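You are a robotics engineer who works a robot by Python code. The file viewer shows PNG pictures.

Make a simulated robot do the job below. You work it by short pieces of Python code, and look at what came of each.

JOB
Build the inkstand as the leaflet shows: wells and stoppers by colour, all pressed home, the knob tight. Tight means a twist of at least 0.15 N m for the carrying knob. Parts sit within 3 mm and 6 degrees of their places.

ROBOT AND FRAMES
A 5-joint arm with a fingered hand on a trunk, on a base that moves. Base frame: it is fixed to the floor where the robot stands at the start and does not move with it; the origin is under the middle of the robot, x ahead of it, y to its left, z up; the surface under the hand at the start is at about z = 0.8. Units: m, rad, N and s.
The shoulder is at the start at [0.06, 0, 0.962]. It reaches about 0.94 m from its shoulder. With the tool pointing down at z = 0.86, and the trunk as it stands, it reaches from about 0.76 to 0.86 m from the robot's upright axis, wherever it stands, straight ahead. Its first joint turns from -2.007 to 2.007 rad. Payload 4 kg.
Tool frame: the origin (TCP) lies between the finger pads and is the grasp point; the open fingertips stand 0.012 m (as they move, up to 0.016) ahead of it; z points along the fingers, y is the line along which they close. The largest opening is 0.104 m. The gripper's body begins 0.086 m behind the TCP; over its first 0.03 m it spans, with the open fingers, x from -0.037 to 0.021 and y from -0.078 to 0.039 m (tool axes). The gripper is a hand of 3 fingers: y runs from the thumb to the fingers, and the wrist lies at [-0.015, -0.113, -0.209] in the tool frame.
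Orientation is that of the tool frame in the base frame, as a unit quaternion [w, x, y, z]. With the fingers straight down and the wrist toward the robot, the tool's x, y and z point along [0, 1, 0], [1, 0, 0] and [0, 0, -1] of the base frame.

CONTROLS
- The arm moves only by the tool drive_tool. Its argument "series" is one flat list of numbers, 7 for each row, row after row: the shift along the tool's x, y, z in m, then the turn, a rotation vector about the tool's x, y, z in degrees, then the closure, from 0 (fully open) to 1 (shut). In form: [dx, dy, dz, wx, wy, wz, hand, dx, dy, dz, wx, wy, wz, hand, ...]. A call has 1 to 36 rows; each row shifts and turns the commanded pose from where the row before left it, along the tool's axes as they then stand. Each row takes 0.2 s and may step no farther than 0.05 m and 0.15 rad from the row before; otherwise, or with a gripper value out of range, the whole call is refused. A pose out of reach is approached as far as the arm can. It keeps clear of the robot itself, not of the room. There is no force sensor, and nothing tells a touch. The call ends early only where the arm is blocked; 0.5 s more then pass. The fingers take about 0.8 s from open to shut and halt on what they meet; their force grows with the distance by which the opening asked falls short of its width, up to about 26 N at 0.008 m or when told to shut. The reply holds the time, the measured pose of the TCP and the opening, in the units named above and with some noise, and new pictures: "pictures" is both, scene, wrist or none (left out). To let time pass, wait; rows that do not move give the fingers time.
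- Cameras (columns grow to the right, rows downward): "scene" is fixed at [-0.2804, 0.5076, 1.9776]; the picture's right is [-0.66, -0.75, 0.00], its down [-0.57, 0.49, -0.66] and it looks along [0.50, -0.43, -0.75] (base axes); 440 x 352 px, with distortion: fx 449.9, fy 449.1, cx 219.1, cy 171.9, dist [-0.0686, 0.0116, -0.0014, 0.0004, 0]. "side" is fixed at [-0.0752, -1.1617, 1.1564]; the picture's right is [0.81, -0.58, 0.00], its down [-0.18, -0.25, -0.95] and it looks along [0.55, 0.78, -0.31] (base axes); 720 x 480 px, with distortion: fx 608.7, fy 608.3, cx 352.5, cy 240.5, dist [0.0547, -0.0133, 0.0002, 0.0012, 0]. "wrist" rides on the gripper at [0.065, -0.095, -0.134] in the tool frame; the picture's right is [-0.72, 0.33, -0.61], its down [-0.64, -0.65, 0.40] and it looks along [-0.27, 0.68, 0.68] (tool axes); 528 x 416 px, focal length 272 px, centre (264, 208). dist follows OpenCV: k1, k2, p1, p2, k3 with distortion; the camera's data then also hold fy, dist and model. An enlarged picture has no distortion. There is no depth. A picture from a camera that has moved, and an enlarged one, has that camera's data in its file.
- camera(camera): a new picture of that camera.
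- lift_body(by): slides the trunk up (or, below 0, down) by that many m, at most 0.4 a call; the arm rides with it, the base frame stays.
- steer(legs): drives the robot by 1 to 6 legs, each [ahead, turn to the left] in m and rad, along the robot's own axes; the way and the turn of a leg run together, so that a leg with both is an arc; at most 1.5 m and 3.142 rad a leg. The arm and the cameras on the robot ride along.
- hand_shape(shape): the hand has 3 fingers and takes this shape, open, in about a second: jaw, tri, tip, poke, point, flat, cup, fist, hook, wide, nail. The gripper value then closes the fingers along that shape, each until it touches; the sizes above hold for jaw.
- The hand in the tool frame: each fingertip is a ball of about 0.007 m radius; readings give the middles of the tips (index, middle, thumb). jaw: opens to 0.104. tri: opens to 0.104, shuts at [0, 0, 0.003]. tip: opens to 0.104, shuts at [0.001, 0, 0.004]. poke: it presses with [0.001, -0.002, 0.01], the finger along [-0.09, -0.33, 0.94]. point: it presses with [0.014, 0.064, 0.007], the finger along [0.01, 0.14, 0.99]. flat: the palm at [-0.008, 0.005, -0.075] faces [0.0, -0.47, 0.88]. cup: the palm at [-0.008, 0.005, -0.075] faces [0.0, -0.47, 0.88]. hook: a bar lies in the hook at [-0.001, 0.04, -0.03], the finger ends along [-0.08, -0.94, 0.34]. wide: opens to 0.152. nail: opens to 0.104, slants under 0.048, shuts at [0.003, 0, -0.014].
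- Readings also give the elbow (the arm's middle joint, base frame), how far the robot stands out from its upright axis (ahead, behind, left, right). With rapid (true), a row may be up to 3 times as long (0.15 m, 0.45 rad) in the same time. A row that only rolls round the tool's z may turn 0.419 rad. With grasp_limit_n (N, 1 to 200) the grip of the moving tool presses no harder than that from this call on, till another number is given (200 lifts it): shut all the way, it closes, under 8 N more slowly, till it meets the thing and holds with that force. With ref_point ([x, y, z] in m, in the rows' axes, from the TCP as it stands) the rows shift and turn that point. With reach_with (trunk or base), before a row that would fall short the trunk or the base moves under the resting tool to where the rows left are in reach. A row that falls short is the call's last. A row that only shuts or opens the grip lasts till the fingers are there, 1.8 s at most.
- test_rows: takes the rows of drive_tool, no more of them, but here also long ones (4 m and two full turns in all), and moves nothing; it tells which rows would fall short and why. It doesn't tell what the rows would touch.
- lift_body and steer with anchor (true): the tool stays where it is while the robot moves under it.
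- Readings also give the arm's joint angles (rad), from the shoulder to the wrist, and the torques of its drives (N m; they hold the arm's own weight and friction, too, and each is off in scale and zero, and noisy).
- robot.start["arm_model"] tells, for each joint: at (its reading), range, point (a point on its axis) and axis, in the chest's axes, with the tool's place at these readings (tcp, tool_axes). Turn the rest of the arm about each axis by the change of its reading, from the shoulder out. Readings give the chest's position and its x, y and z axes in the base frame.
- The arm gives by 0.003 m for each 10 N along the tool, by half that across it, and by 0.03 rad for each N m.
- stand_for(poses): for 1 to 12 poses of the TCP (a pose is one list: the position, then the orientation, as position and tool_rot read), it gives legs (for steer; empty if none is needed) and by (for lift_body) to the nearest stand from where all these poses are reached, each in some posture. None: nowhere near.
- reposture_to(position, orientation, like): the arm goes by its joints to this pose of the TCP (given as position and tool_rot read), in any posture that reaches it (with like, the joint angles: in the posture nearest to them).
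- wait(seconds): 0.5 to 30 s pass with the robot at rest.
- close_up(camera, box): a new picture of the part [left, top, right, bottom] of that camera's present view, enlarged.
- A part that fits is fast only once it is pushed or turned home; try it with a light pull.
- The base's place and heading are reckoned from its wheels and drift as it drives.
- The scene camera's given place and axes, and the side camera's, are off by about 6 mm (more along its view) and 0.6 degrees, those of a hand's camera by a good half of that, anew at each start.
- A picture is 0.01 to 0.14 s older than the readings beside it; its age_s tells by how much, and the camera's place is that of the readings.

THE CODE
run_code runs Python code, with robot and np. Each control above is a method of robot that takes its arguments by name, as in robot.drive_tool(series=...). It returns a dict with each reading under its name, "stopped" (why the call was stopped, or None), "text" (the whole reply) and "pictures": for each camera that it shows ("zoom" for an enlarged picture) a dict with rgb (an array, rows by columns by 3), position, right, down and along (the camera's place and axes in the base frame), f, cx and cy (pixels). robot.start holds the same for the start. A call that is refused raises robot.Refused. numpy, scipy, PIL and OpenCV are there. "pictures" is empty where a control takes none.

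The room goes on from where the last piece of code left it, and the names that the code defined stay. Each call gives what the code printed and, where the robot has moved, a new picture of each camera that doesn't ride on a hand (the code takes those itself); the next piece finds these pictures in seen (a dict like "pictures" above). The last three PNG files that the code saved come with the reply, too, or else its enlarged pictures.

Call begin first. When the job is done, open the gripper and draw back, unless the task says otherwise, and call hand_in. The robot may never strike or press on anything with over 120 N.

Request:
begin()

```text
The code runs in /workdir/runs/start0.
clock: 0.0
position: [0.3067, -0.5729, 1.0188]
tool_rot: [0.0, 0.982, 0.187, 0.003]
finger_gap: 0.1037
shape: jaw
fingertips: [[0.0057, 0.0575, 0.0025], [-0.0112, 0.0599, 0.004], [-0.0003, -0.0589, 0.0017]]
joint angles: [1.189, 0.361, 0.0, 1.419, 0.0, 0.714, 0.009]
joint torques: [-0.12, -14.63, 0.21, -8.02, 0.02, -0.61, -0.09]
elbow: [0.1185, -0.1411, 1.266]
trunk travel left (down, up): [-0.475, 0.515]
robot x, y, heading: [0.0006, -0.0015, 0.0]
stands out: [0.344, 0.286, 0.326, 0.651]
chest position: [0.0002, 0.0004, 0.9623]
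chest axes: [[1.0, 0.0, 0.0], [0.0, 1.0, 0.0001], [0.0, -0.0001, 1.0]]
at 0 s; pictures: scene, side
```

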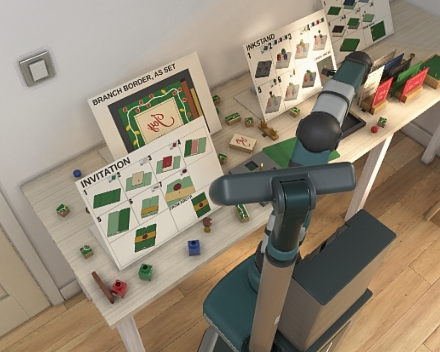

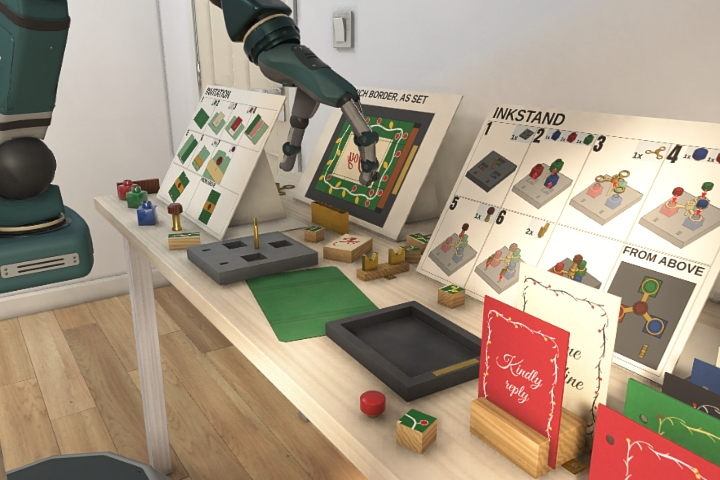

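```python
from PIL import Image
print(robot.start.keys())
print(robot.start['arm_model'])
def save(p,name,scale=1):
    im=Image.fromarray(np.asarray(p['rgb']).astype(np.uint8))
    if scale!=1: im=im.resize((int(im.width*scale),int(im.height*scale)),Image.LANCZOS)
    im.save(name)
r=robot.close_up(camera='side',box=[410,90,720,400])
print(r['text'])
save(r['pictures']['zoom'],'a.png')
r=robot.close_up(camera='scene',box=[235,5,345,125])
save(r['pictures']['zoom'],'b.png')
r=robot.camera(camera='wrist')
save(r['pictures']['wrist'],'c.png',2)
print({k:v for k,v in r['pictures']['wrist'].items() if k!='rgb'})
```

```text
dict_keys(['stopped', 'text', 'clock', 'position', 'tool_rot', 'finger_gap', 'shape', 'fingertips', 'joint angles', 'joint torques', 'elbow', 'trunk travel left (down, up)', 'robot x, y, heading', 'stands out', 'chest position', 'chest axes', 'pictures', 'arm_model'])
{'at': [1.18839, 0.36216, 0.0, 1.41913, 0.0, 0.71454, 0.00942], 'range': [[-1.95477, 1.95477], [-0.31416, 2.70526], [0.0, 0.0], [0.03491, 2.56563], [0.0, 0.0], [-2.00713, 2.00713], [-3.00197, 3.00197]], 'point': [[0.06, 0.0001, -0.0999], [0.06, 0.0001, 0.0001], [0.0735, -0.0334, 0.0953], [0.1179, -0.1439, 0.3042], [0.1622, -0.2541, 0.317], [0.2502, -0.4729, 0.2667], [0.2659, -0.512, 0.2108]], 'axis': [[0.0, -0.0001, -1.0], [0.9278, 0.3731, 0.0], [0.0, 0.0, 0.0], [0.9278, 0.3731, 0.0], [0.0, 0.0, 0.0], [0.9278, 0.3731, 0.0], [0.2246, -0.5585, -0.7985]], 'slides': [False, False, False, False, False, False, False], 'tcp': [0.3069, -0.5725, 0.0576], 'tool_axes': [[0.9305, 0.3661, 0.0057], [0.3661, -0.9306, 0.0001], [0.0053, 0.0019, -1.0]]}
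1.56 times; it has an f, cx and cy of its own
{'position': array([ 0.3314, -0.4613,  1.1542]), 'right': array([-0.5529, -0.5681,  0.6094]), 'down': array([-0.8332,  0.3732, -0.4081]), 'along': array([ 0.0043, -0.7334, -0.6798]), 'f': 271.6, 'cx': 264.0, 'cy': 208.0, 'age_s': 0.045}
at 0 s; pictures: a.png, b.png, c.png
```

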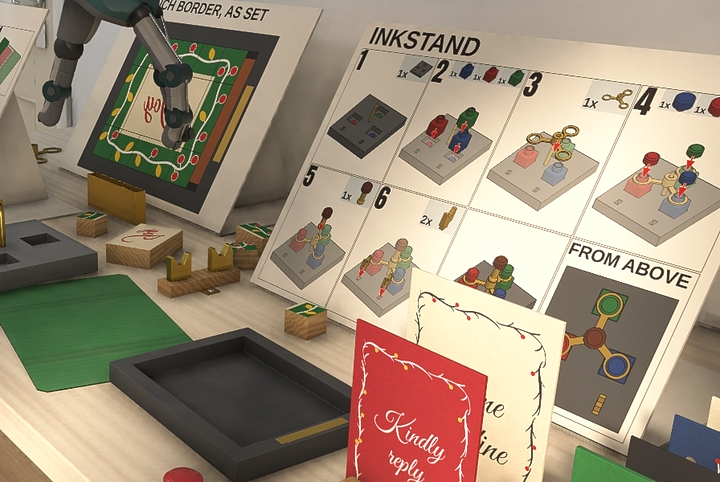

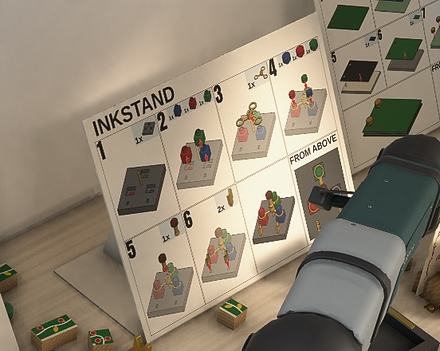

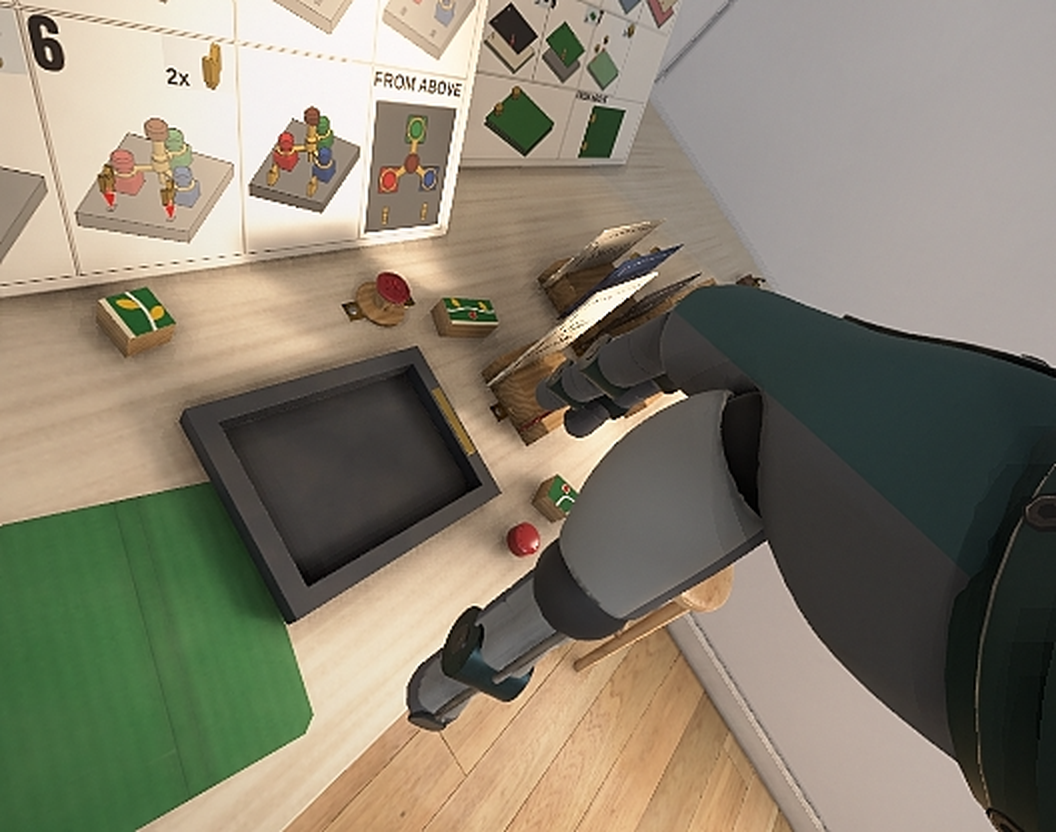

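```python
def zoom(cam,box,name,scale=1):
    r=robot.close_up(camera=cam,box=box)
    p=r['pictures']['zoom']; save(p,name,scale); return p
zoom('side',[470,105,610,205],'a.png',1.5)
zoom('side',[580,125,720,255],'b.png',1.5)
zoom('side',[420,185,600,305],'c.png',1.5)
```

```text
at 0 s; pictures: a.png, b.png, c.png
```

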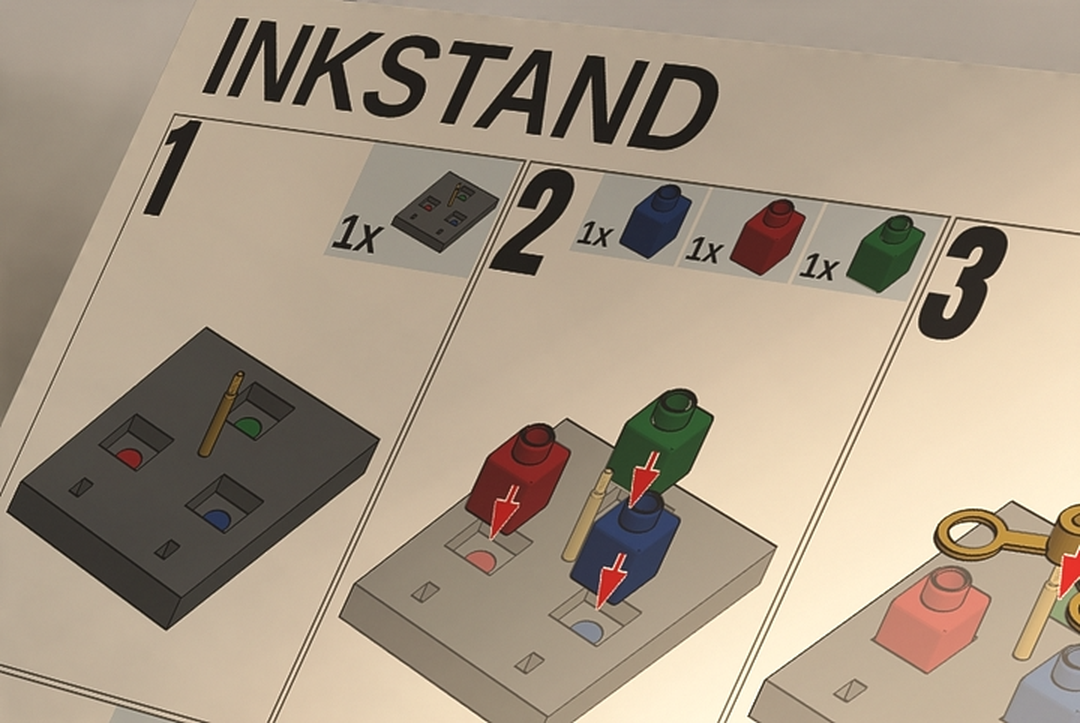

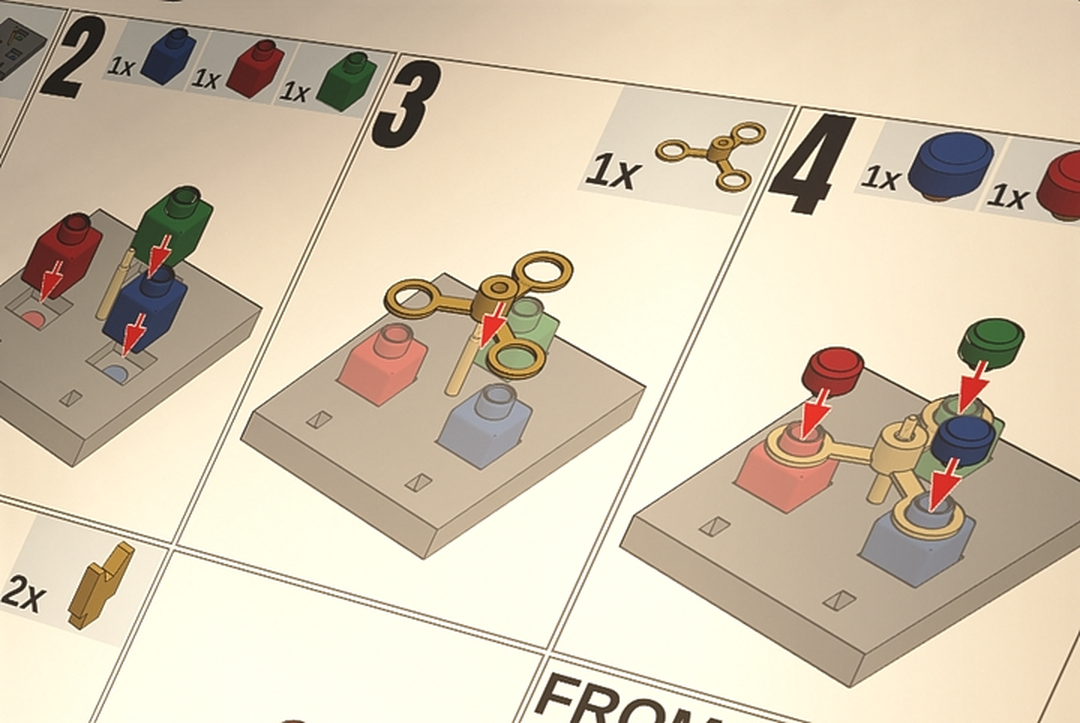

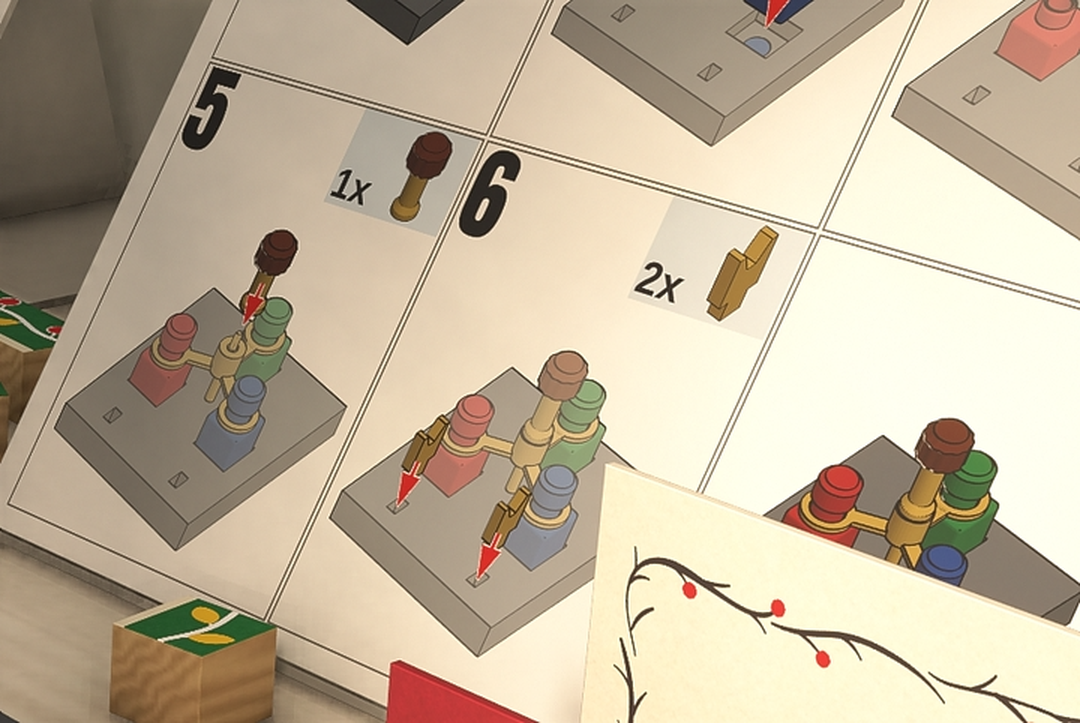

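```python
zoom('side',[100,160,320,300],'a.png',1.5)
zoom('side',[260,170,480,320],'b.png',1.5)
zoom('scene',[40,160,260,320],'c.png',2.5)
```

```text
at 0 s; pictures: a.png, b.png, c.png
```

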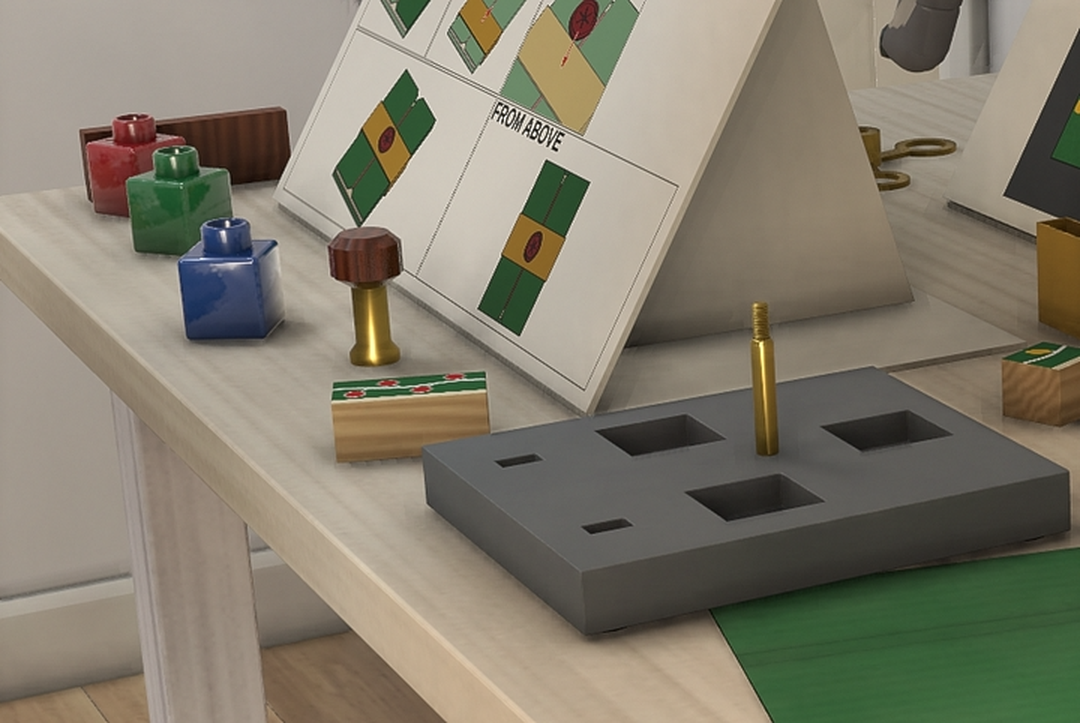

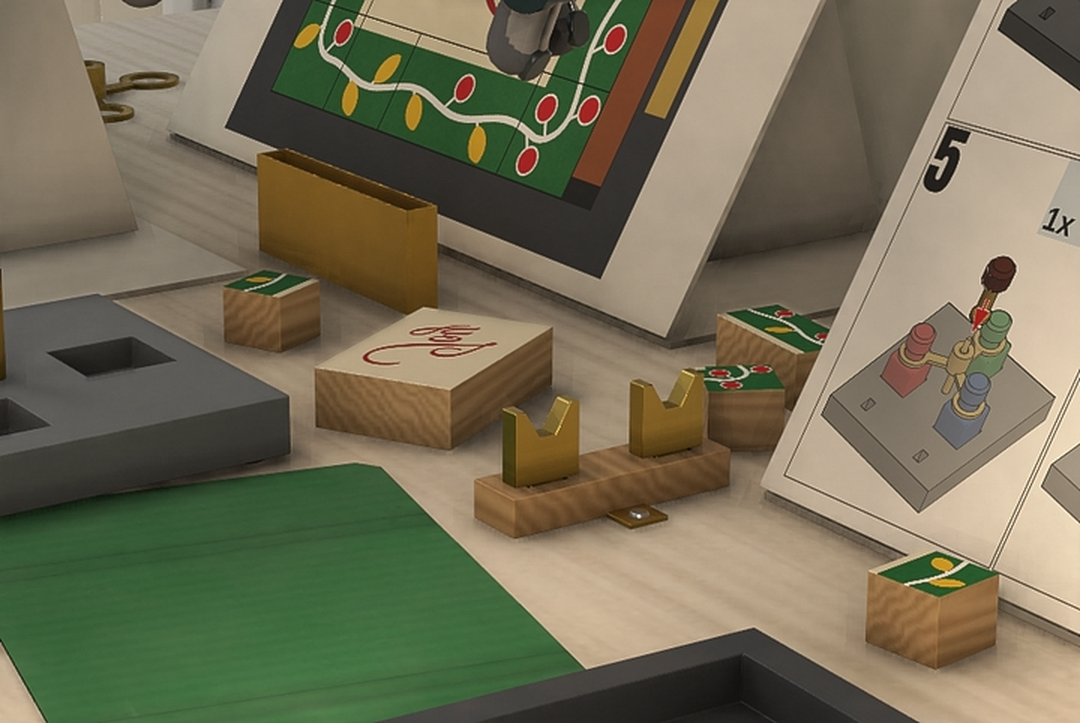

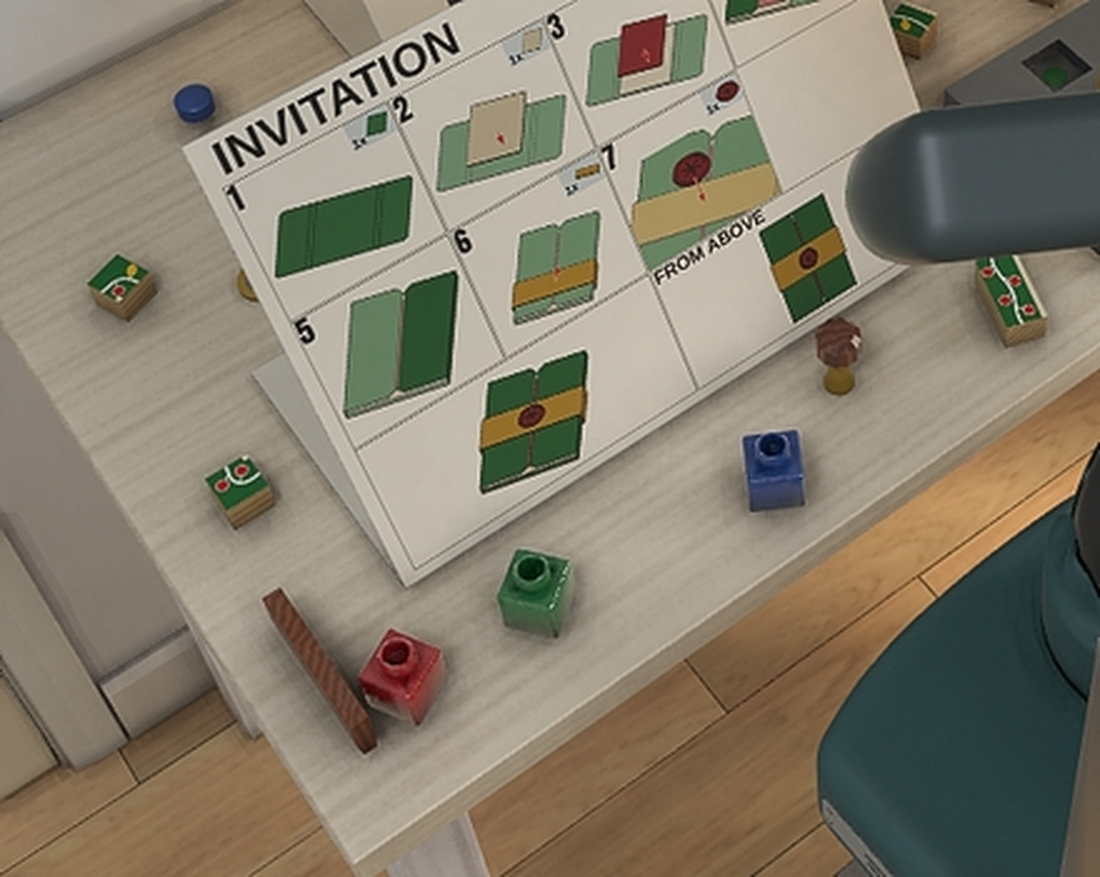

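```python
zoom('scene',[180,70,310,190],'a.png',2.5)
zoom('scene',[320,30,440,150],'b.png',2.5)
zoom('scene',[10,110,130,230],'c.png',2.5)
for k in robot.start['pictures']:
    print(k,{a:b for a,b in robot.start['pictures'][k].items() if a!='rgb'})
```

```text
scene {'position': array([-0.2804,  0.5076,  1.9776]), 'right': array([-0.6562, -0.7546,  0.    ]), 'down': array([-0.5691,  0.4949, -0.6567]), 'along': array([ 0.4955, -0.4309, -0.7542]), 'f': 449.9, 'cx': 219.1, 'cy': 171.9, 'fy': 449.1, 'dist': array([-0.0686,  0.0116, -0.0014,  0.0004,  0.    ]), 'model': 'radial', 'age_s': 0.021}
wrist {'position': array([ 0.3314, -0.4613,  1.1542]), 'right': array([-0.5529, -0.5681,  0.6094]), 'down': array([-0.8332,  0.3732, -0.4081]), 'along': array([ 0.0043, -0.7334, -0.6798]), 'f': 271.6, 'cx': 264.0, 'cy': 208.0, 'age_s': 0.045}
side {'position': array([-0.0752, -1.1617,  1.1564]), 'right': array([ 0.815 , -0.5794,  0.    ]), 'down': array([-0.177 , -0.2491, -0.9522]), 'along': array([ 0.5517,  0.7761, -0.3056]), 'f': 608.7, 'cx': 352.5, 'cy': 240.5, 'fy': 608.3, 'dist': array([ 0.0547, -0.0133,  0.0002,  0.0012,  0.    ]), 'model': 'radial', 'age_s': 0.031}
at 0 s; pictures: a.png, b.png, c.png
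```

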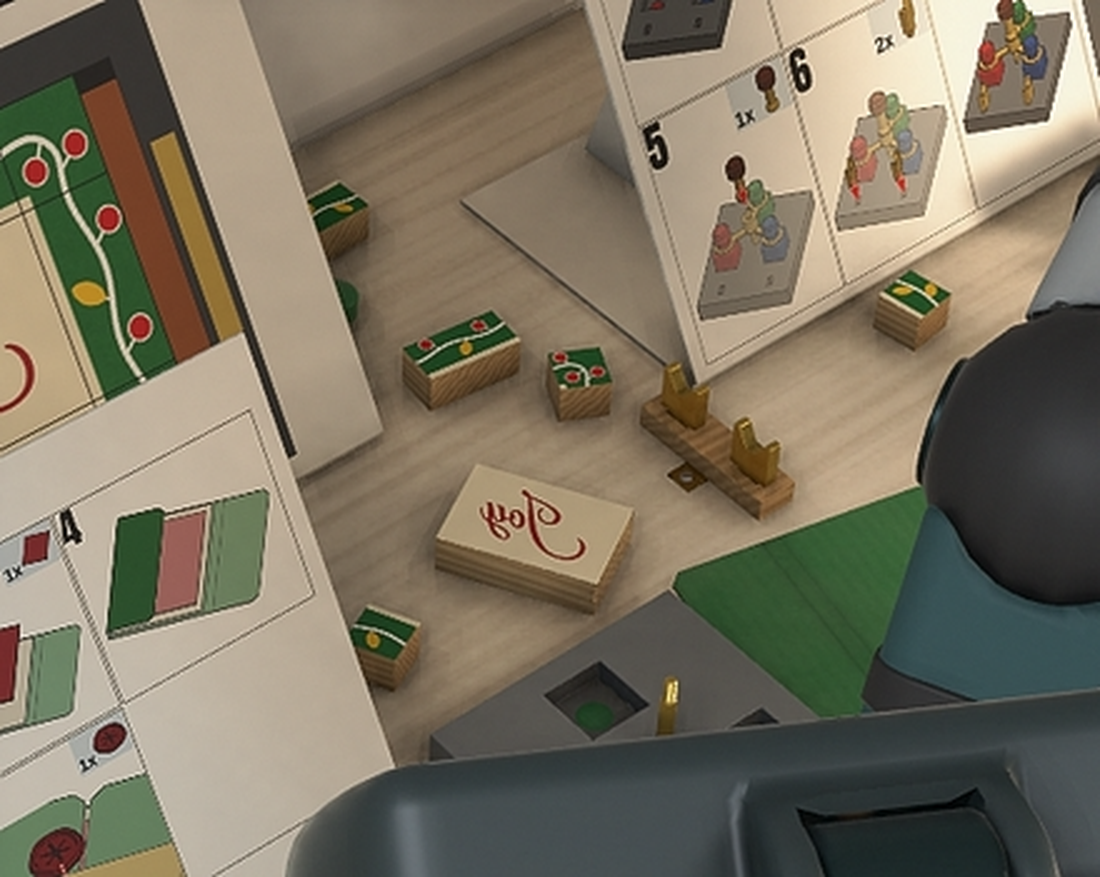

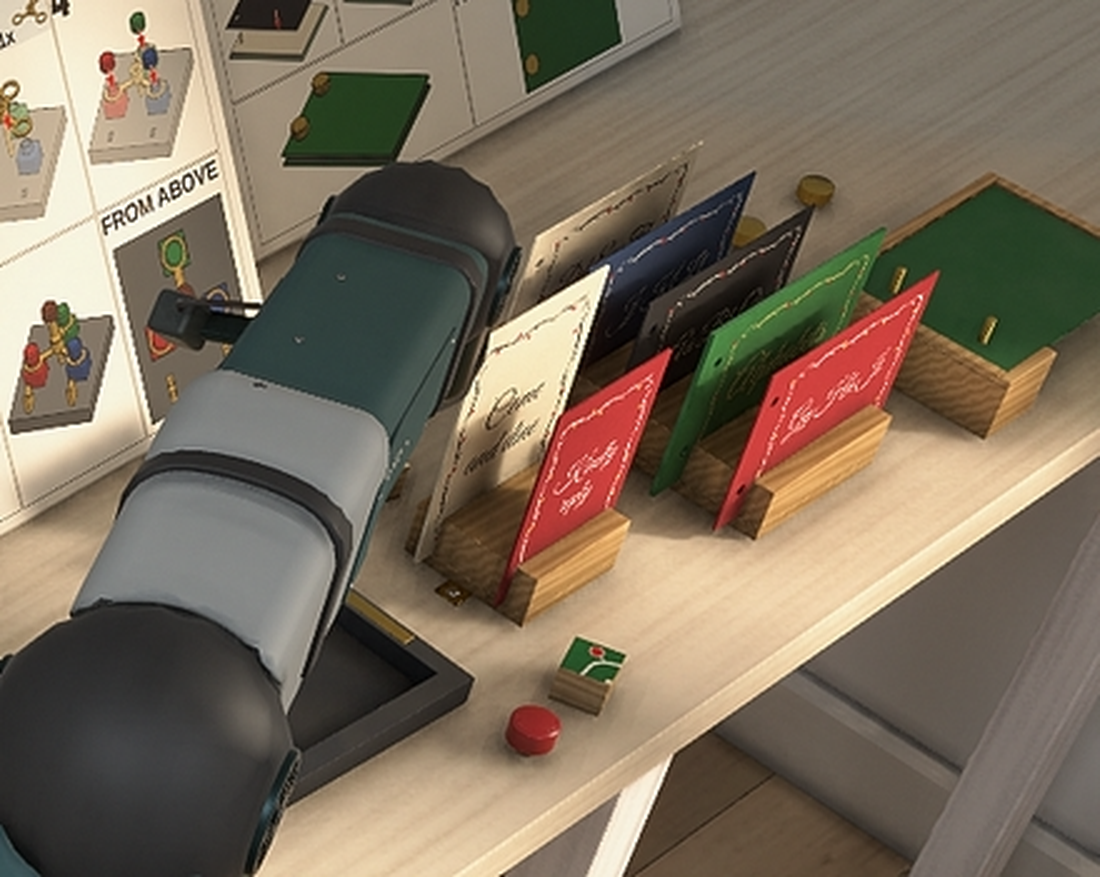

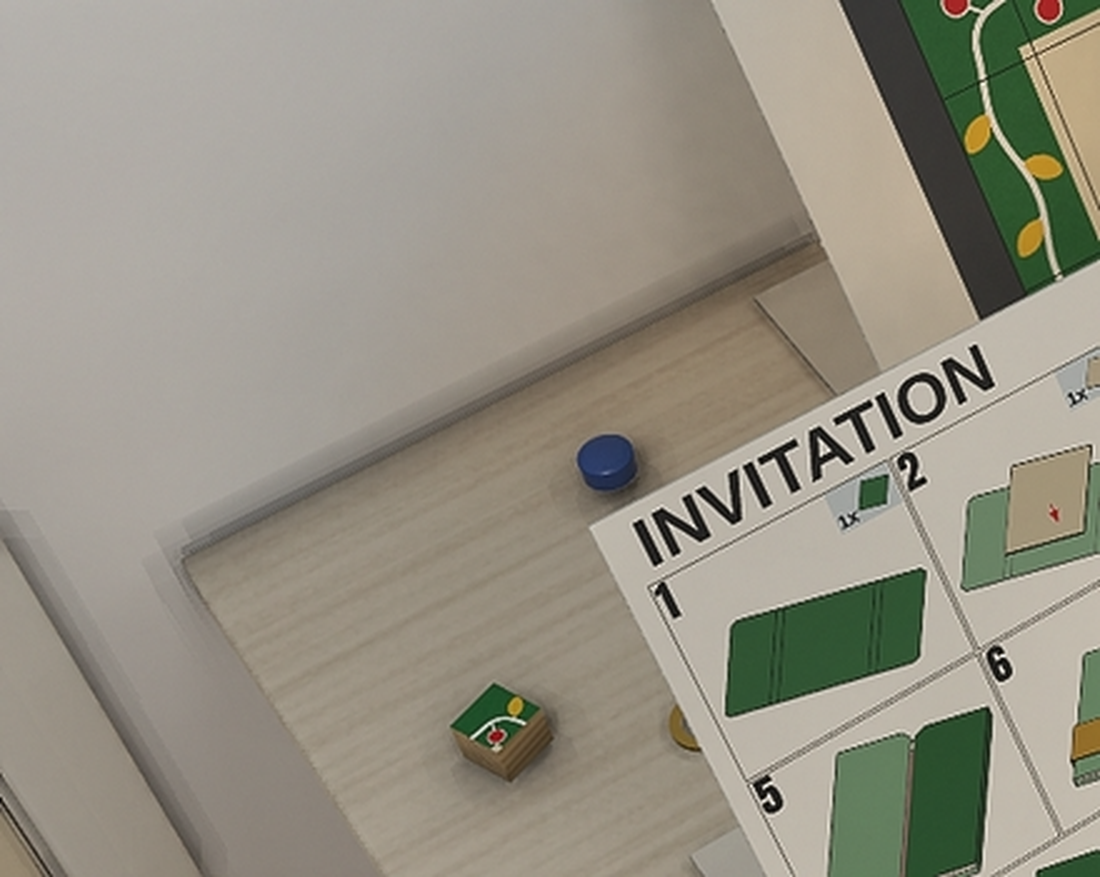

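```python
import cv2, time
from scipy.spatial.transform import Rotation as Rot
def KD(p):
    K=np.array([[p['f'],0,p['cx']],[0,p.get('fy',p['f']),p['cy']],[0,0,1.]])
    D=np.array(p['dist'],float) if 'dist' in p and p['dist'] is not None else np.zeros(5)
    return K,D
def camR(p):
    M=np.array([p['right'],p['down'],p['along']],float).T
    U,S,Vt=np.linalg.svd(M); return U@Vt
def ray(p,u,v):
    K,D=KD(p)
    x=cv2.undistortPoints(np.array([[[u,v]]],float),K,D)[0,0]
    d=camR(p)@np.array([x[0],x[1],1.]); return np.array(p['position'],float),d/np.linalg.norm(d)
def onz(p,u,v,z):
    o,d=ray(p,u,v); return o+d*(z-o[2])/d[2]
def proj(p,X):
    K,D=KD(p); X=np.atleast_2d(np.array(X,float))
    Xc=(X-np.array(p['position']))@camR(p)
    uv,_=cv2.projectPoints(Xc,np.zeros(3),np.zeros(3),K,D); return uv[:,0,:]
def tri(obs):
    A=np.zeros((3,3));b=np.zeros(3);rs=[]
    for p,u,v in obs:
        o,d=ray(p,u,v);M=np.eye(3)-np.outer(d,d);A+=M;b+=M@o;rs.append((o,M))
    X=np.linalg.solve(A,b); return X,[round(float(np.linalg.norm(M@(X-o))),4) for o,M in rs]
np.set_printoptions(precision=4,suppress=True,linewidth=160)
S0=robot.start['pictures']['scene']; D0=robot.start['pictures']['side']; W0=robot.start['pictures']['wrist']
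pL=robot.close_up(camera='scene',box=[40,160,260,320])['pictures']['zoom']
pM=robot.close_up(camera='scene',box=[180,70,310,190])['pictures']['zoom']
pR=robot.close_up(camera='scene',box=[320,30,440,150])['pictures']['zoom']
pB=robot.close_up(camera='scene',box=[10,110,130,230])['pictures']['zoom']
dL=robot.close_up(camera='side',box=[100,160,320,300])['pictures']['zoom']
dM=robot.close_up(camera='side',box=[260,170,480,320])['pictures']['zoom']
print({k:v for k,v in dL.items() if k!='rgb'},dL['rgb'].shape)
for n,a,b in [('redtop',(397,652),(134,118)),('greentop',(531,567),(175,150)),('bluetop',(773,442),(226,223)),('knobtop',(838,333),(365,235)),('knobfoot',(838,380),(375,357)),('invit corner L',(408,586),(274,203))]:
    print(n,tri([(pL,a[0]/2.5,a[1]/2.5),(dL,b[0]/1.5,b[1]/1.5)]))
print('post',tri([(pM,671/2.5,680/2.5),(dL,760/1.5,304/1.5)]))
print('base corner',tri([(pM,672/2.5,590/2.5),(dL,1069/1.5,474/1.5)]))
print('base corner2',tri([(pM,431/2.5,737/2.5),(dL,876/1.5,367/1.5)]))
for n,u,v in [('c1',423,447),('c2',583,572)]: print(n,onz(dL,u/1.5,v/1.5,0.825))
print('red stopper',tri([(S0,375,128),(D0,372.5,397),(W0,262,269)]))
print('table corner FL',onz(pL,358/2.5,866/2.5,0.8),'edge',onz(pL,1100/2.5,340/2.5,0.8),onz(pR,1100/2.5,430/2.5,0.8),'BL',onz(pB,183/2.5,560/2.5,0.8))
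print('blue stopper',onz(pB,606/2.5,458/2.5,0.82),'green stopper',onz(pM,340/2.5,297/2.5,0.82),'yoke ring',onz(pB,695/2.5,725/2.5,0.803),onz(dL,925/1.5,148/1.5,0.803))
print('rests',tri([(pM,687/2.5,415/2.5),(dM,667/1.5,450/1.5)]),tri([(pM,757/2.5,475/2.5),(dM,541/1.5,480/1.5)]))
print('invit top L',tri([(S0,76,181),(D0,206,85)]),'top R',tri([(S0,202,117),(D0,284,96)]))
print('border top R',tri([(S0,194,51),(D0,462,95)]),'bot R',tri([(S0,221,148),(D0,396,242)]), 'topL',onz(S0,87,102,1.06))
print('inkstand top L',tri([(S0,243,40),(D0,493,103)]),'bot L',tri([(S0,267,122),(D0,417,271)]))
```

```text
{'position': array([-0.0752, -1.1617,  1.1564]), 'right': array([ 0.815 , -0.5794,  0.    ]), 'down': array([-0.177 , -0.2491, -0.9522]), 'along': array([ 0.5517,  0.7761, -0.3056]), 'f': 2009.6, 'cx': 827.3, 'cy': 275.6, 'age_s': 0.031} (482, 720, 3)
redtop (array([0.3302, 0.3416, 0.8441]), [0.0058, 0.0058])
greentop (array([0.3243, 0.2552, 0.8449]), [0.006, 0.006])
bluetop (array([0.2984, 0.0987, 0.8456]), [0.0058, 0.0058])
knobtop (array([0.3307, 0.0213, 0.8515]), [0.0052, 0.0052])
knobfoot (array([0.331 , 0.022 , 0.7994]), [0.0057, 0.0057])
invit corner L (array([0.3847, 0.3075, 0.8008]), [0.0066, 0.0066])
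post (array([ 0.3737, -0.25  ,  0.8774]), [0.0048, 0.0048])
base corner (array([ 0.4482, -0.3294,  0.8229]), [0.0048, 0.0048])
base corner2 (array([ 0.4557, -0.1783,  0.8221]), [0.0041, 0.0041])
c1 [ 0.2692 -0.1865  0.825 ]
c2 [ 0.2644 -0.333   0.825 ]
red stopper (array([ 0.2553, -0.7368,  0.8214]), [0.0041, 0.0042, 0.0011])
table corner FL [0.2672 0.4185 0.8   ] edge [ 0.2498 -0.1269  0.8   ] [ 0.2014 -1.2113  0.8   ] BL [0.8891 0.3936 0.8   ]
blue stopper [0.7967 0.2172 0.82  ] green stopper [ 0.7261 -0.3532  0.82  ] yoke ring [0.6448 0.2618 0.803 ] [0.6927 0.2068 0.803 ]
rests (array([ 0.5384, -0.4294,  0.8142]), [0.0045, 0.0045]) (array([ 0.4853, -0.4267,  0.8131]), [0.0035, 0.0035])
invit top L (array([0.5313, 0.2989, 1.0673]), [0.0087, 0.0087]) top R (array([ 0.5122, -0.1148,  1.0663]), [0.0043, 0.0043])
border top R (array([ 0.7919, -0.3086,  1.0691]), [0.006, 0.006]) bot R (array([ 0.6284, -0.2836,  0.7726]), [0.0278, 0.0278]) topL [0.8168 0.1058 1.06  ]
inkstand top L (array([ 0.7104, -0.4663,  1.0767]), [0.0143, 0.0143]) bot L (array([ 0.555 , -0.4624,  0.8069]), [0.0041, 0.0041])
at 0 s; pictures: 017_zoom.png, 018_zoom.png, 019_zoom.png
```

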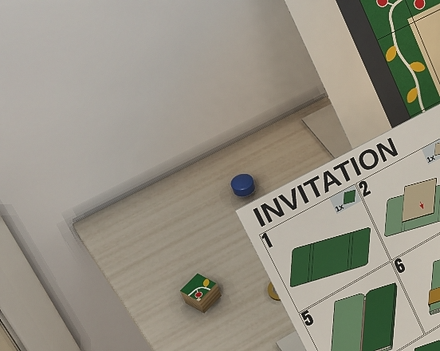

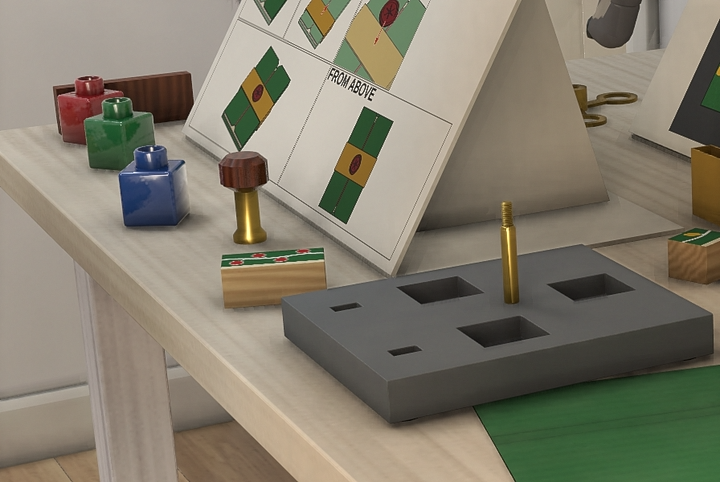

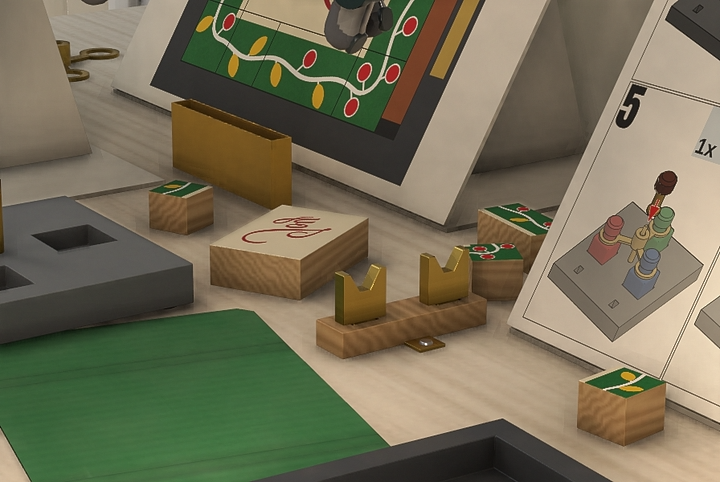

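```python
from scipy.optimize import least_squares
AM=robot.start['arm_model']
JI=[0,1,3,5,6]
Q0=np.array(AM['at'])[JI]; PT=np.array(AM['point'])[JI]; AX=np.array(AM['axis'])[JI]; AX/=np.linalg.norm(AX,axis=1)[:,None]
RNG=np.array(AM['range'])[JI]
def orth(M):
    U,S,Vt=np.linalg.svd(M); return U@Vt
T0=np.array(AM['tcp']); R0=orth(np.array(AM['tool_axes']).T)
def q2R(q): return Rot.from_quat([q[1],q[2],q[3],q[0]]).as_matrix()
def R2q(R):
    x,y,z,w=Rot.from_matrix(R).as_quat(); return [w,x,y,z]
def rv(v): return Rot.from_rotvec(v).as_matrix()
def fk_c(q,full=False):
    R=np.eye(3);t=np.zeros(3);pts=[]
    for i in range(5):
        pts.append(R@PT[i]+t)
        Ri=rv(AX[i]*(q[i]-Q0[i])); t=R@(PT[i]-Ri@PT[i])+t; R=R@Ri
    if full: return R@T0+t,R@R0,pts
    return R@T0+t,R@R0
class St: pass
st=St()
def upd(r):
    if 'position' in r:
        st.p=np.array(r['position']);st.R=q2R(r['tool_rot']);st.q=np.array(r['joint angles'])[JI]
        st.cp=np.array(r['chest position']);st.cR=orth(np.array(r['chest axes']).T);st.gap=r['finger_gap'];st.r=r
        st.base=np.array(r['robot x, y, heading']); st.tips=np.array(r['fingertips']); st.tau=np.array(r['joint torques'])[JI]
    return r
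upd(robot.start)
def fk(q,cp=None,cR=None):
    cp=st.cp if cp is None else cp; cR=st.cR if cR is None else cR
    p,R=fk_c(q); return cp+cR@p,cR@R
print(fk(st.q),st.p,st.R)
AXT=R0.T@AX[4]; WR=R0.T@(PT[3]-T0)
print('roll axis tool',AXT,'wrist',WR)
r=robot.camera(camera='wrist'); print(r.keys())
r=robot.wait(seconds=0.5); print(r['text'])
L=[]
for i in range(6):
    r=robot.wait(seconds=0.5); L.append(list(r['position'])+list(r['tool_rot'])+list(r['joint angles']))
print(np.array(L)); print(r['position'],r['tool_rot'])
print(robot.test_rows(series=[0,0,-0.05,0,0,0,0, 0,0,0,0,0,1,0, 0,0,0,0,0,1,0, 0,0,0,0,0,1,0,0,0,0,0,0,1,0])['text'])
zoom('side',[200,0,420,210],'a.png',1.5)
```

```text
(array([ 0.3068, -0.5723,  1.0207]), array([[ 0.9307,  0.3659,  0.0058],
       [ 0.3659, -0.9307,  0.0003],
       [ 0.0055,  0.0019, -1.    ]])) [ 0.3067 -0.5729  1.0188] [[ 0.93    0.3675  0.0059]
 [ 0.3675 -0.93    0.0011]
 [ 0.0059  0.0011 -1.    ]]
roll axis tool [0.     0.6019 0.7986] wrist [-0.0151 -0.1134 -0.2092]
dict_keys(['stopped', 'text', 'taken', 'pictures'])
clock: 0.5
position: [0.3068, -0.5729, 1.0189]
tool_rot: [0.0, 0.982, 0.187, 0.003]
finger_gap: 0.1037
shape: jaw
fingertips: [[0.0057, 0.0575, 0.0025], [-0.0112, 0.0599, 0.004], [-0.0003, -0.0589, 0.0017]]
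joint angles: [1.189, 0.361, 0.0, 1.419, 0.0, 0.714, 0.009]
joint torques: [-0.55, -14.21, -0.78, -7.5, 0.03, -0.64, -0.07]
elbow: [0.1185, -0.1411, 1.266]
trunk travel left (down, up): [-0.475, 0.515]
robot x, y, heading: [0.0006, -0.0015, 0.0]
stands out: [0.344, 0.286, 0.326, 0.651]
chest position: [0.0002, 0.0004, 0.9623]
chest axes: [[1.0, 0.0, 0.0], [0.0, 1.0, 0.0001], [0.0, -0.0001, 1.0]]
[[ 0.3067 -0.5729  1.0188  0.      0.982   0.187   0.003   1.189   0.361   0.      1.419   0.      0.714   0.009 ]
 [ 0.3067 -0.5729  1.0188  0.      0.982   0.187   0.003   1.189   0.361   0.      1.419   0.      0.714   0.009 ]
 [ 0.3067 -0.5729  1.0188  0.      0.982   0.187   0.003   1.189   0.361   0.      1.419   0.      0.714   0.009 ]
 [ 0.3067 -0.5729  1.0188  0.      0.982   0.187   0.003   1.189   0.361   0.      1.419   0.      0.714   0.009 ]
 [ 0.3067 -0.5729  1.0188  0.      0.982   0.187   0.003   1.189   0.361   0.      1.419   0.      0.714   0.009 ]
 [ 0.3067 -0.5729  1.0188  0.      0.982   0.187   0.003   1.189   0.361   0.      1.419   0.      0.714   0.009 ]]
[0.3067, -0.5729, 1.0188] [0.0, 0.982, 0.187, 0.003]
every row is in reach
fingertips at the last pose, as now bent (base frame): [[0.33, -0.626, 1.066], [0.314, -0.632, 1.065], [0.289, -0.516, 1.067]]
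at 4 s; pictures: scene, side, a.png
```

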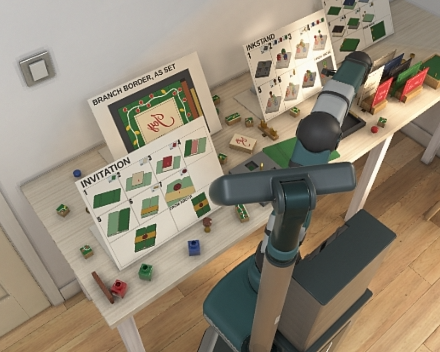

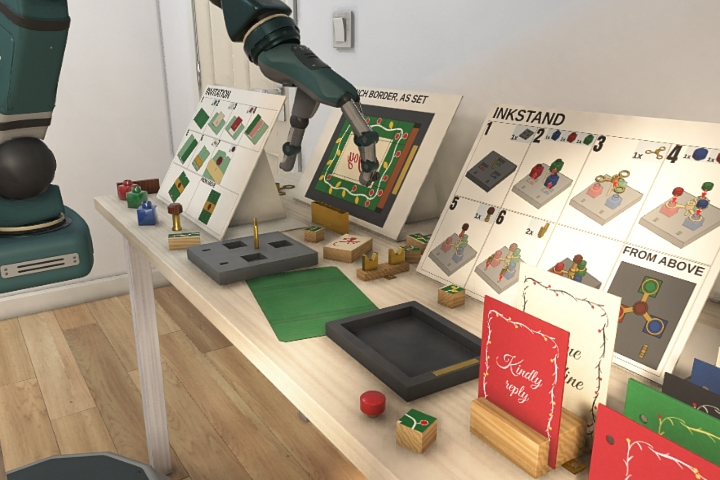

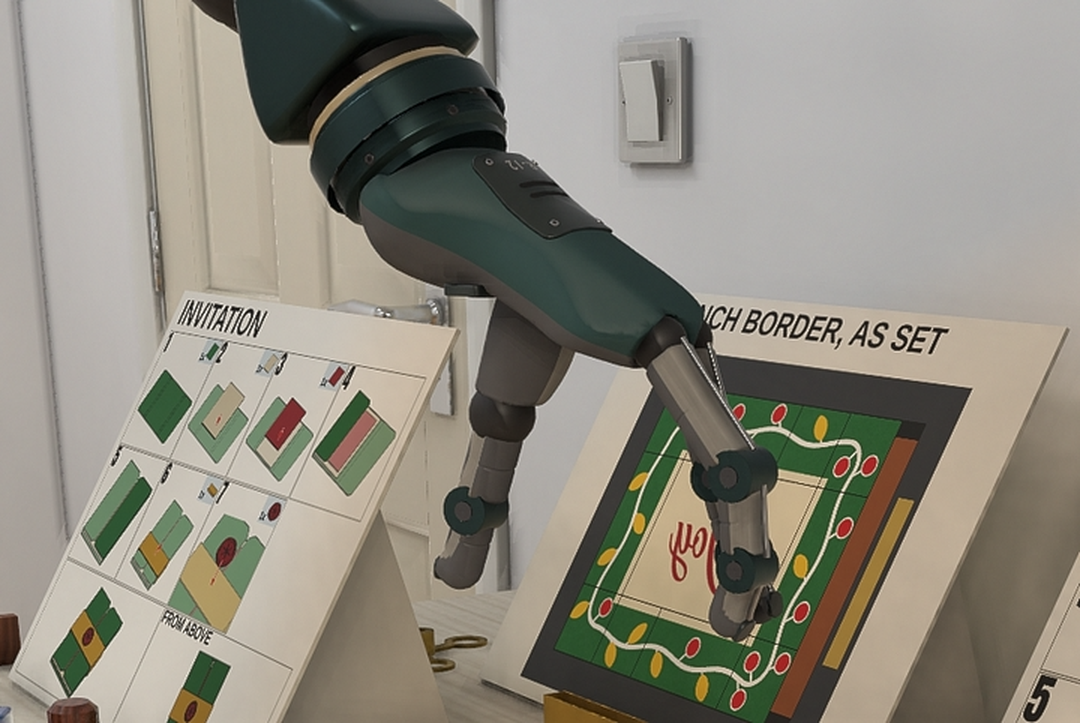

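```python
PITCH0=np.arccos(-AXT[2])  # pitch sum that gives z down at roll 0
def Rof(q1,pitch,roll,cR=None):
    cR=st.cR if cR is None else cR
    q=np.array([q1,Q0[1],Q0[2],pitch-Q0[1]-Q0[2],roll]); return cR@fk_c(q)[1]
L1=np.linalg.norm(PT[2]-PT[1]); L2=np.linalg.norm(PT[3]-PT[2])
def ik(p,pitch,roll,cp=None,cR=None,q=None):
    cp=st.cp if cp is None else cp; cR=st.cR if cR is None else cR
    pc=cR.T@(np.array(p)-cp)
    x0=[-np.arctan2(pc[1],pc[0]-0.06),0.8,1.4]
    f=lambda x: fk_c([x[0],x[1],x[2],pitch-x[1]-x[2],roll])[0]-pc
    s=least_squares(f,x0,bounds=([-3.2,-1.5,0.0],[3.2,3.2,3.1]),xtol=1e-10)
    x=s.x; q=np.array([x[0],x[1],x[2],pitch-x[1]-x[2],roll])
    ok=np.linalg.norm(s.fun)<1e-4 and np.all(q>RNG[:,0]+0.01) and np.all(q<RNG[:,1]-0.01)
    return q,cR@fk_c(q)[1],ok
def pr_of(R,p):
    # nearest pitch, roll for a pose
    f=lambda x: Rot.from_matrix(ik(p,x[0],x[1])[1].T@R).as_rotvec()
    s=least_squares(f,[st.q[1:4].sum(),st.q[4]],diff_step=1e-4); return s.x,s.fun
def pr_delta(delta):
    # closing line level, turned by delta (ccw from above) from the arm's plane
    def f(x):
        R=Rof(0,x[0],x[1],np.eye(3)); y=R[:,1]
        return [y[2],np.arctan2(y[1],y[0])-delta]
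    x=np.array([PITCH0,0.0])
    for d in np.linspace(0,delta,6):
        dd=d
        x=least_squares(lambda x:[Rof(0,x[0],x[1],np.eye(3))[2,1],np.arctan2(Rof(0,x[0],x[1],np.eye(3))[1,1],Rof(0,x[0],x[1],np.eye(3))[0,1])-dd],x+1e-3).x
    return x
for d in [0,5,10,20,30,40,45]:
    x=pr_delta(np.radians(d)); R=Rof(0,*x,np.eye(3)); print(d,np.degrees(x),'z',R[:,2],'tilt',np.degrees(np.arccos(-R[2,2])))
PD,RD=pr_delta(0)
st.pc=st.p.copy(); st.Rc=st.R.copy(); st.g=0.0; st.pitch=st.q[1:4].sum(); st.roll=st.q[4]
def sync():
    st.pc=st.p.copy(); st.Rc=st.R.copy(); st.pitch=st.q[1:4].sum(); st.roll=st.q[4]
def rows_for(poses,p0,R0_):
    rows=[]
    for p,R,g in poses:
        d=R0_.T@(p-p0); w=np.degrees(Rot.from_matrix(R0_.T@R).as_rotvec())
        rows.append(list(d)+list(w)+[g]); p0,R0_=p,R
    return rows
def send(poses,pictures='none',**kw):
    r=None
    for i in range(0,len(poses),36):
        ch=poses[i:i+36]
        rows=rows_for(ch,st.pc,st.Rc)
        r=robot.drive_tool(series=[float(v) for row in rows for v in row],pictures=pictures,**kw); upd(r)
        st.pc,st.Rc,st.g=ch[-1][0].copy(),ch[-1][1].copy(),ch[-1][2]
        if r['stopped']:
            print('STOPPED',r['stopped']); print(r['text']); break
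    return r
def status(tag=''):
    print(tag,'p',st.p,'err mm',np.round((st.p-st.pc)*1000,1),'rot err deg',np.round(np.degrees(Rot.from_matrix(st.R@st.Rc.T).as_rotvec()),2),'gap',st.gap,'q',st.q,'chest',st.cp,'t',st.r['clock'])
def plan(p,pitch=None,roll=None,g=None,step=0.03,astep=0.1,start=None):
    p=np.array(p,float); p0,pi0,ro0,g0=(st.pc,st.pitch,st.roll,st.g) if start is None else start
    pitch=pi0 if pitch is None else pitch; roll=ro0 if roll is None else roll; g=g0 if g is None else g
    qa,_,_=ik(p0,pi0,ro0); qb,_,_=ik(p,pitch,roll)
    n=int(max(1,np.ceil(np.linalg.norm(p-p0)/step),np.ceil((abs(pitch-pi0)+abs(roll-ro0)+abs(qa[0]-qb[0]))/astep)))
    poses=[]
    for k in range(1,n+1):
        s=k/n; pp=p0+(p-p0)*s; q,R,ok=ik(pp,pi0+(pitch-pi0)*s,ro0+(roll-ro0)*s)
        if not ok: raise Exception(f'no ik at {pp} {q}')
        poses.append((pp,R,g))
    return poses,(p,pitch,roll,g)
def move(p,pitch=None,roll=None,g=None,step=0.03,astep=0.1,quiet=False,**kw):
    poses,e=plan(p,pitch,roll,g,step,astep)
    r=send(poses,**kw); st.pitch,st.roll=e[1],e[2]
    if not quiet: status()
    return r
def grip(g,n=1,**kw):
    r=send([(st.pc,st.Rc,g)]*n,**kw); print('grip',g,'gap',st.gap,'tips',st.tips.tolist()); return r
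def G(w): return float(np.clip(1-w/0.104,0,1))
def wr(name=None,scale=2):
    p=robot.camera(camera='wrist')['pictures']['wrist']; p['tp']=st.p.copy(); p['tR']=st.R.copy()
    if name: save(p,name,scale)
    return p
grip(G(0.036)); status()
a=zoom('side',[220,40,420,200],'a.png',1.2)
upd(robot.hand_shape(shape='tip')); grip(G(0.024)); status()
zoom('side',[220,40,420,200],'b.png',1.2)
wr('c.png');
```

```text
0 [143.0042  -0.0043] z [-0.     -0.0001 -1.    ] tilt 0.00656441722771764
5 [142.8386  -6.2698] z [ 0.0058 -0.0658 -0.9978] tilt 3.7870803045197223
10 [142.3341 -12.563 ] z [ 0.0231 -0.131  -0.9911] tilt 7.643052573353463
20 [140.1773 -25.3623] z [ 0.0939 -0.2579 -0.9616] tilt 15.927412225194791
30 [135.9792 -38.767 ] z [ 0.2176 -0.3769 -0.9003] tilt 25.80038510953487
40 [128.2187 -53.6046] z [ 0.4066 -0.4845 -0.7746] tilt 39.235627035327
45 [121.6617 -62.3101] z [ 0.533  -0.533  -0.6571] tilt 48.918530343825125
grip 0.6538461538461539 gap 0.035 tips [[0.0059, 0.0242, 0.0044], [-0.0108, 0.0236, 0.0041], [0.0, -0.0252, 0.0024]]
 p [ 0.3067 -0.5729  1.0188] err mm [0. 0. 0.] rot err deg [0. 0. 0.] gap 0.035 q [1.189 0.361 1.419 0.714 0.009] chest [0.0002 0.0004 0.9623] t 5.3
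grip 0.7692307692307692 gap 0.0242 tips [[0.0008, 0.0179, 0.0038], [-0.0092, -0.0041, -0.0472], [0.0, -0.0198, 0.0031]]
 p [ 0.3067 -0.5729  1.0188] err mm [0. 0. 0.] rot err deg [0. 0. 0.] gap 0.0242 q [1.189 0.361 1.419 0.714 0.009] chest [0.0002 0.0004 0.9623] t 8.1
at 8 s; pictures: scene, side, a.png, b.png, c.png
```

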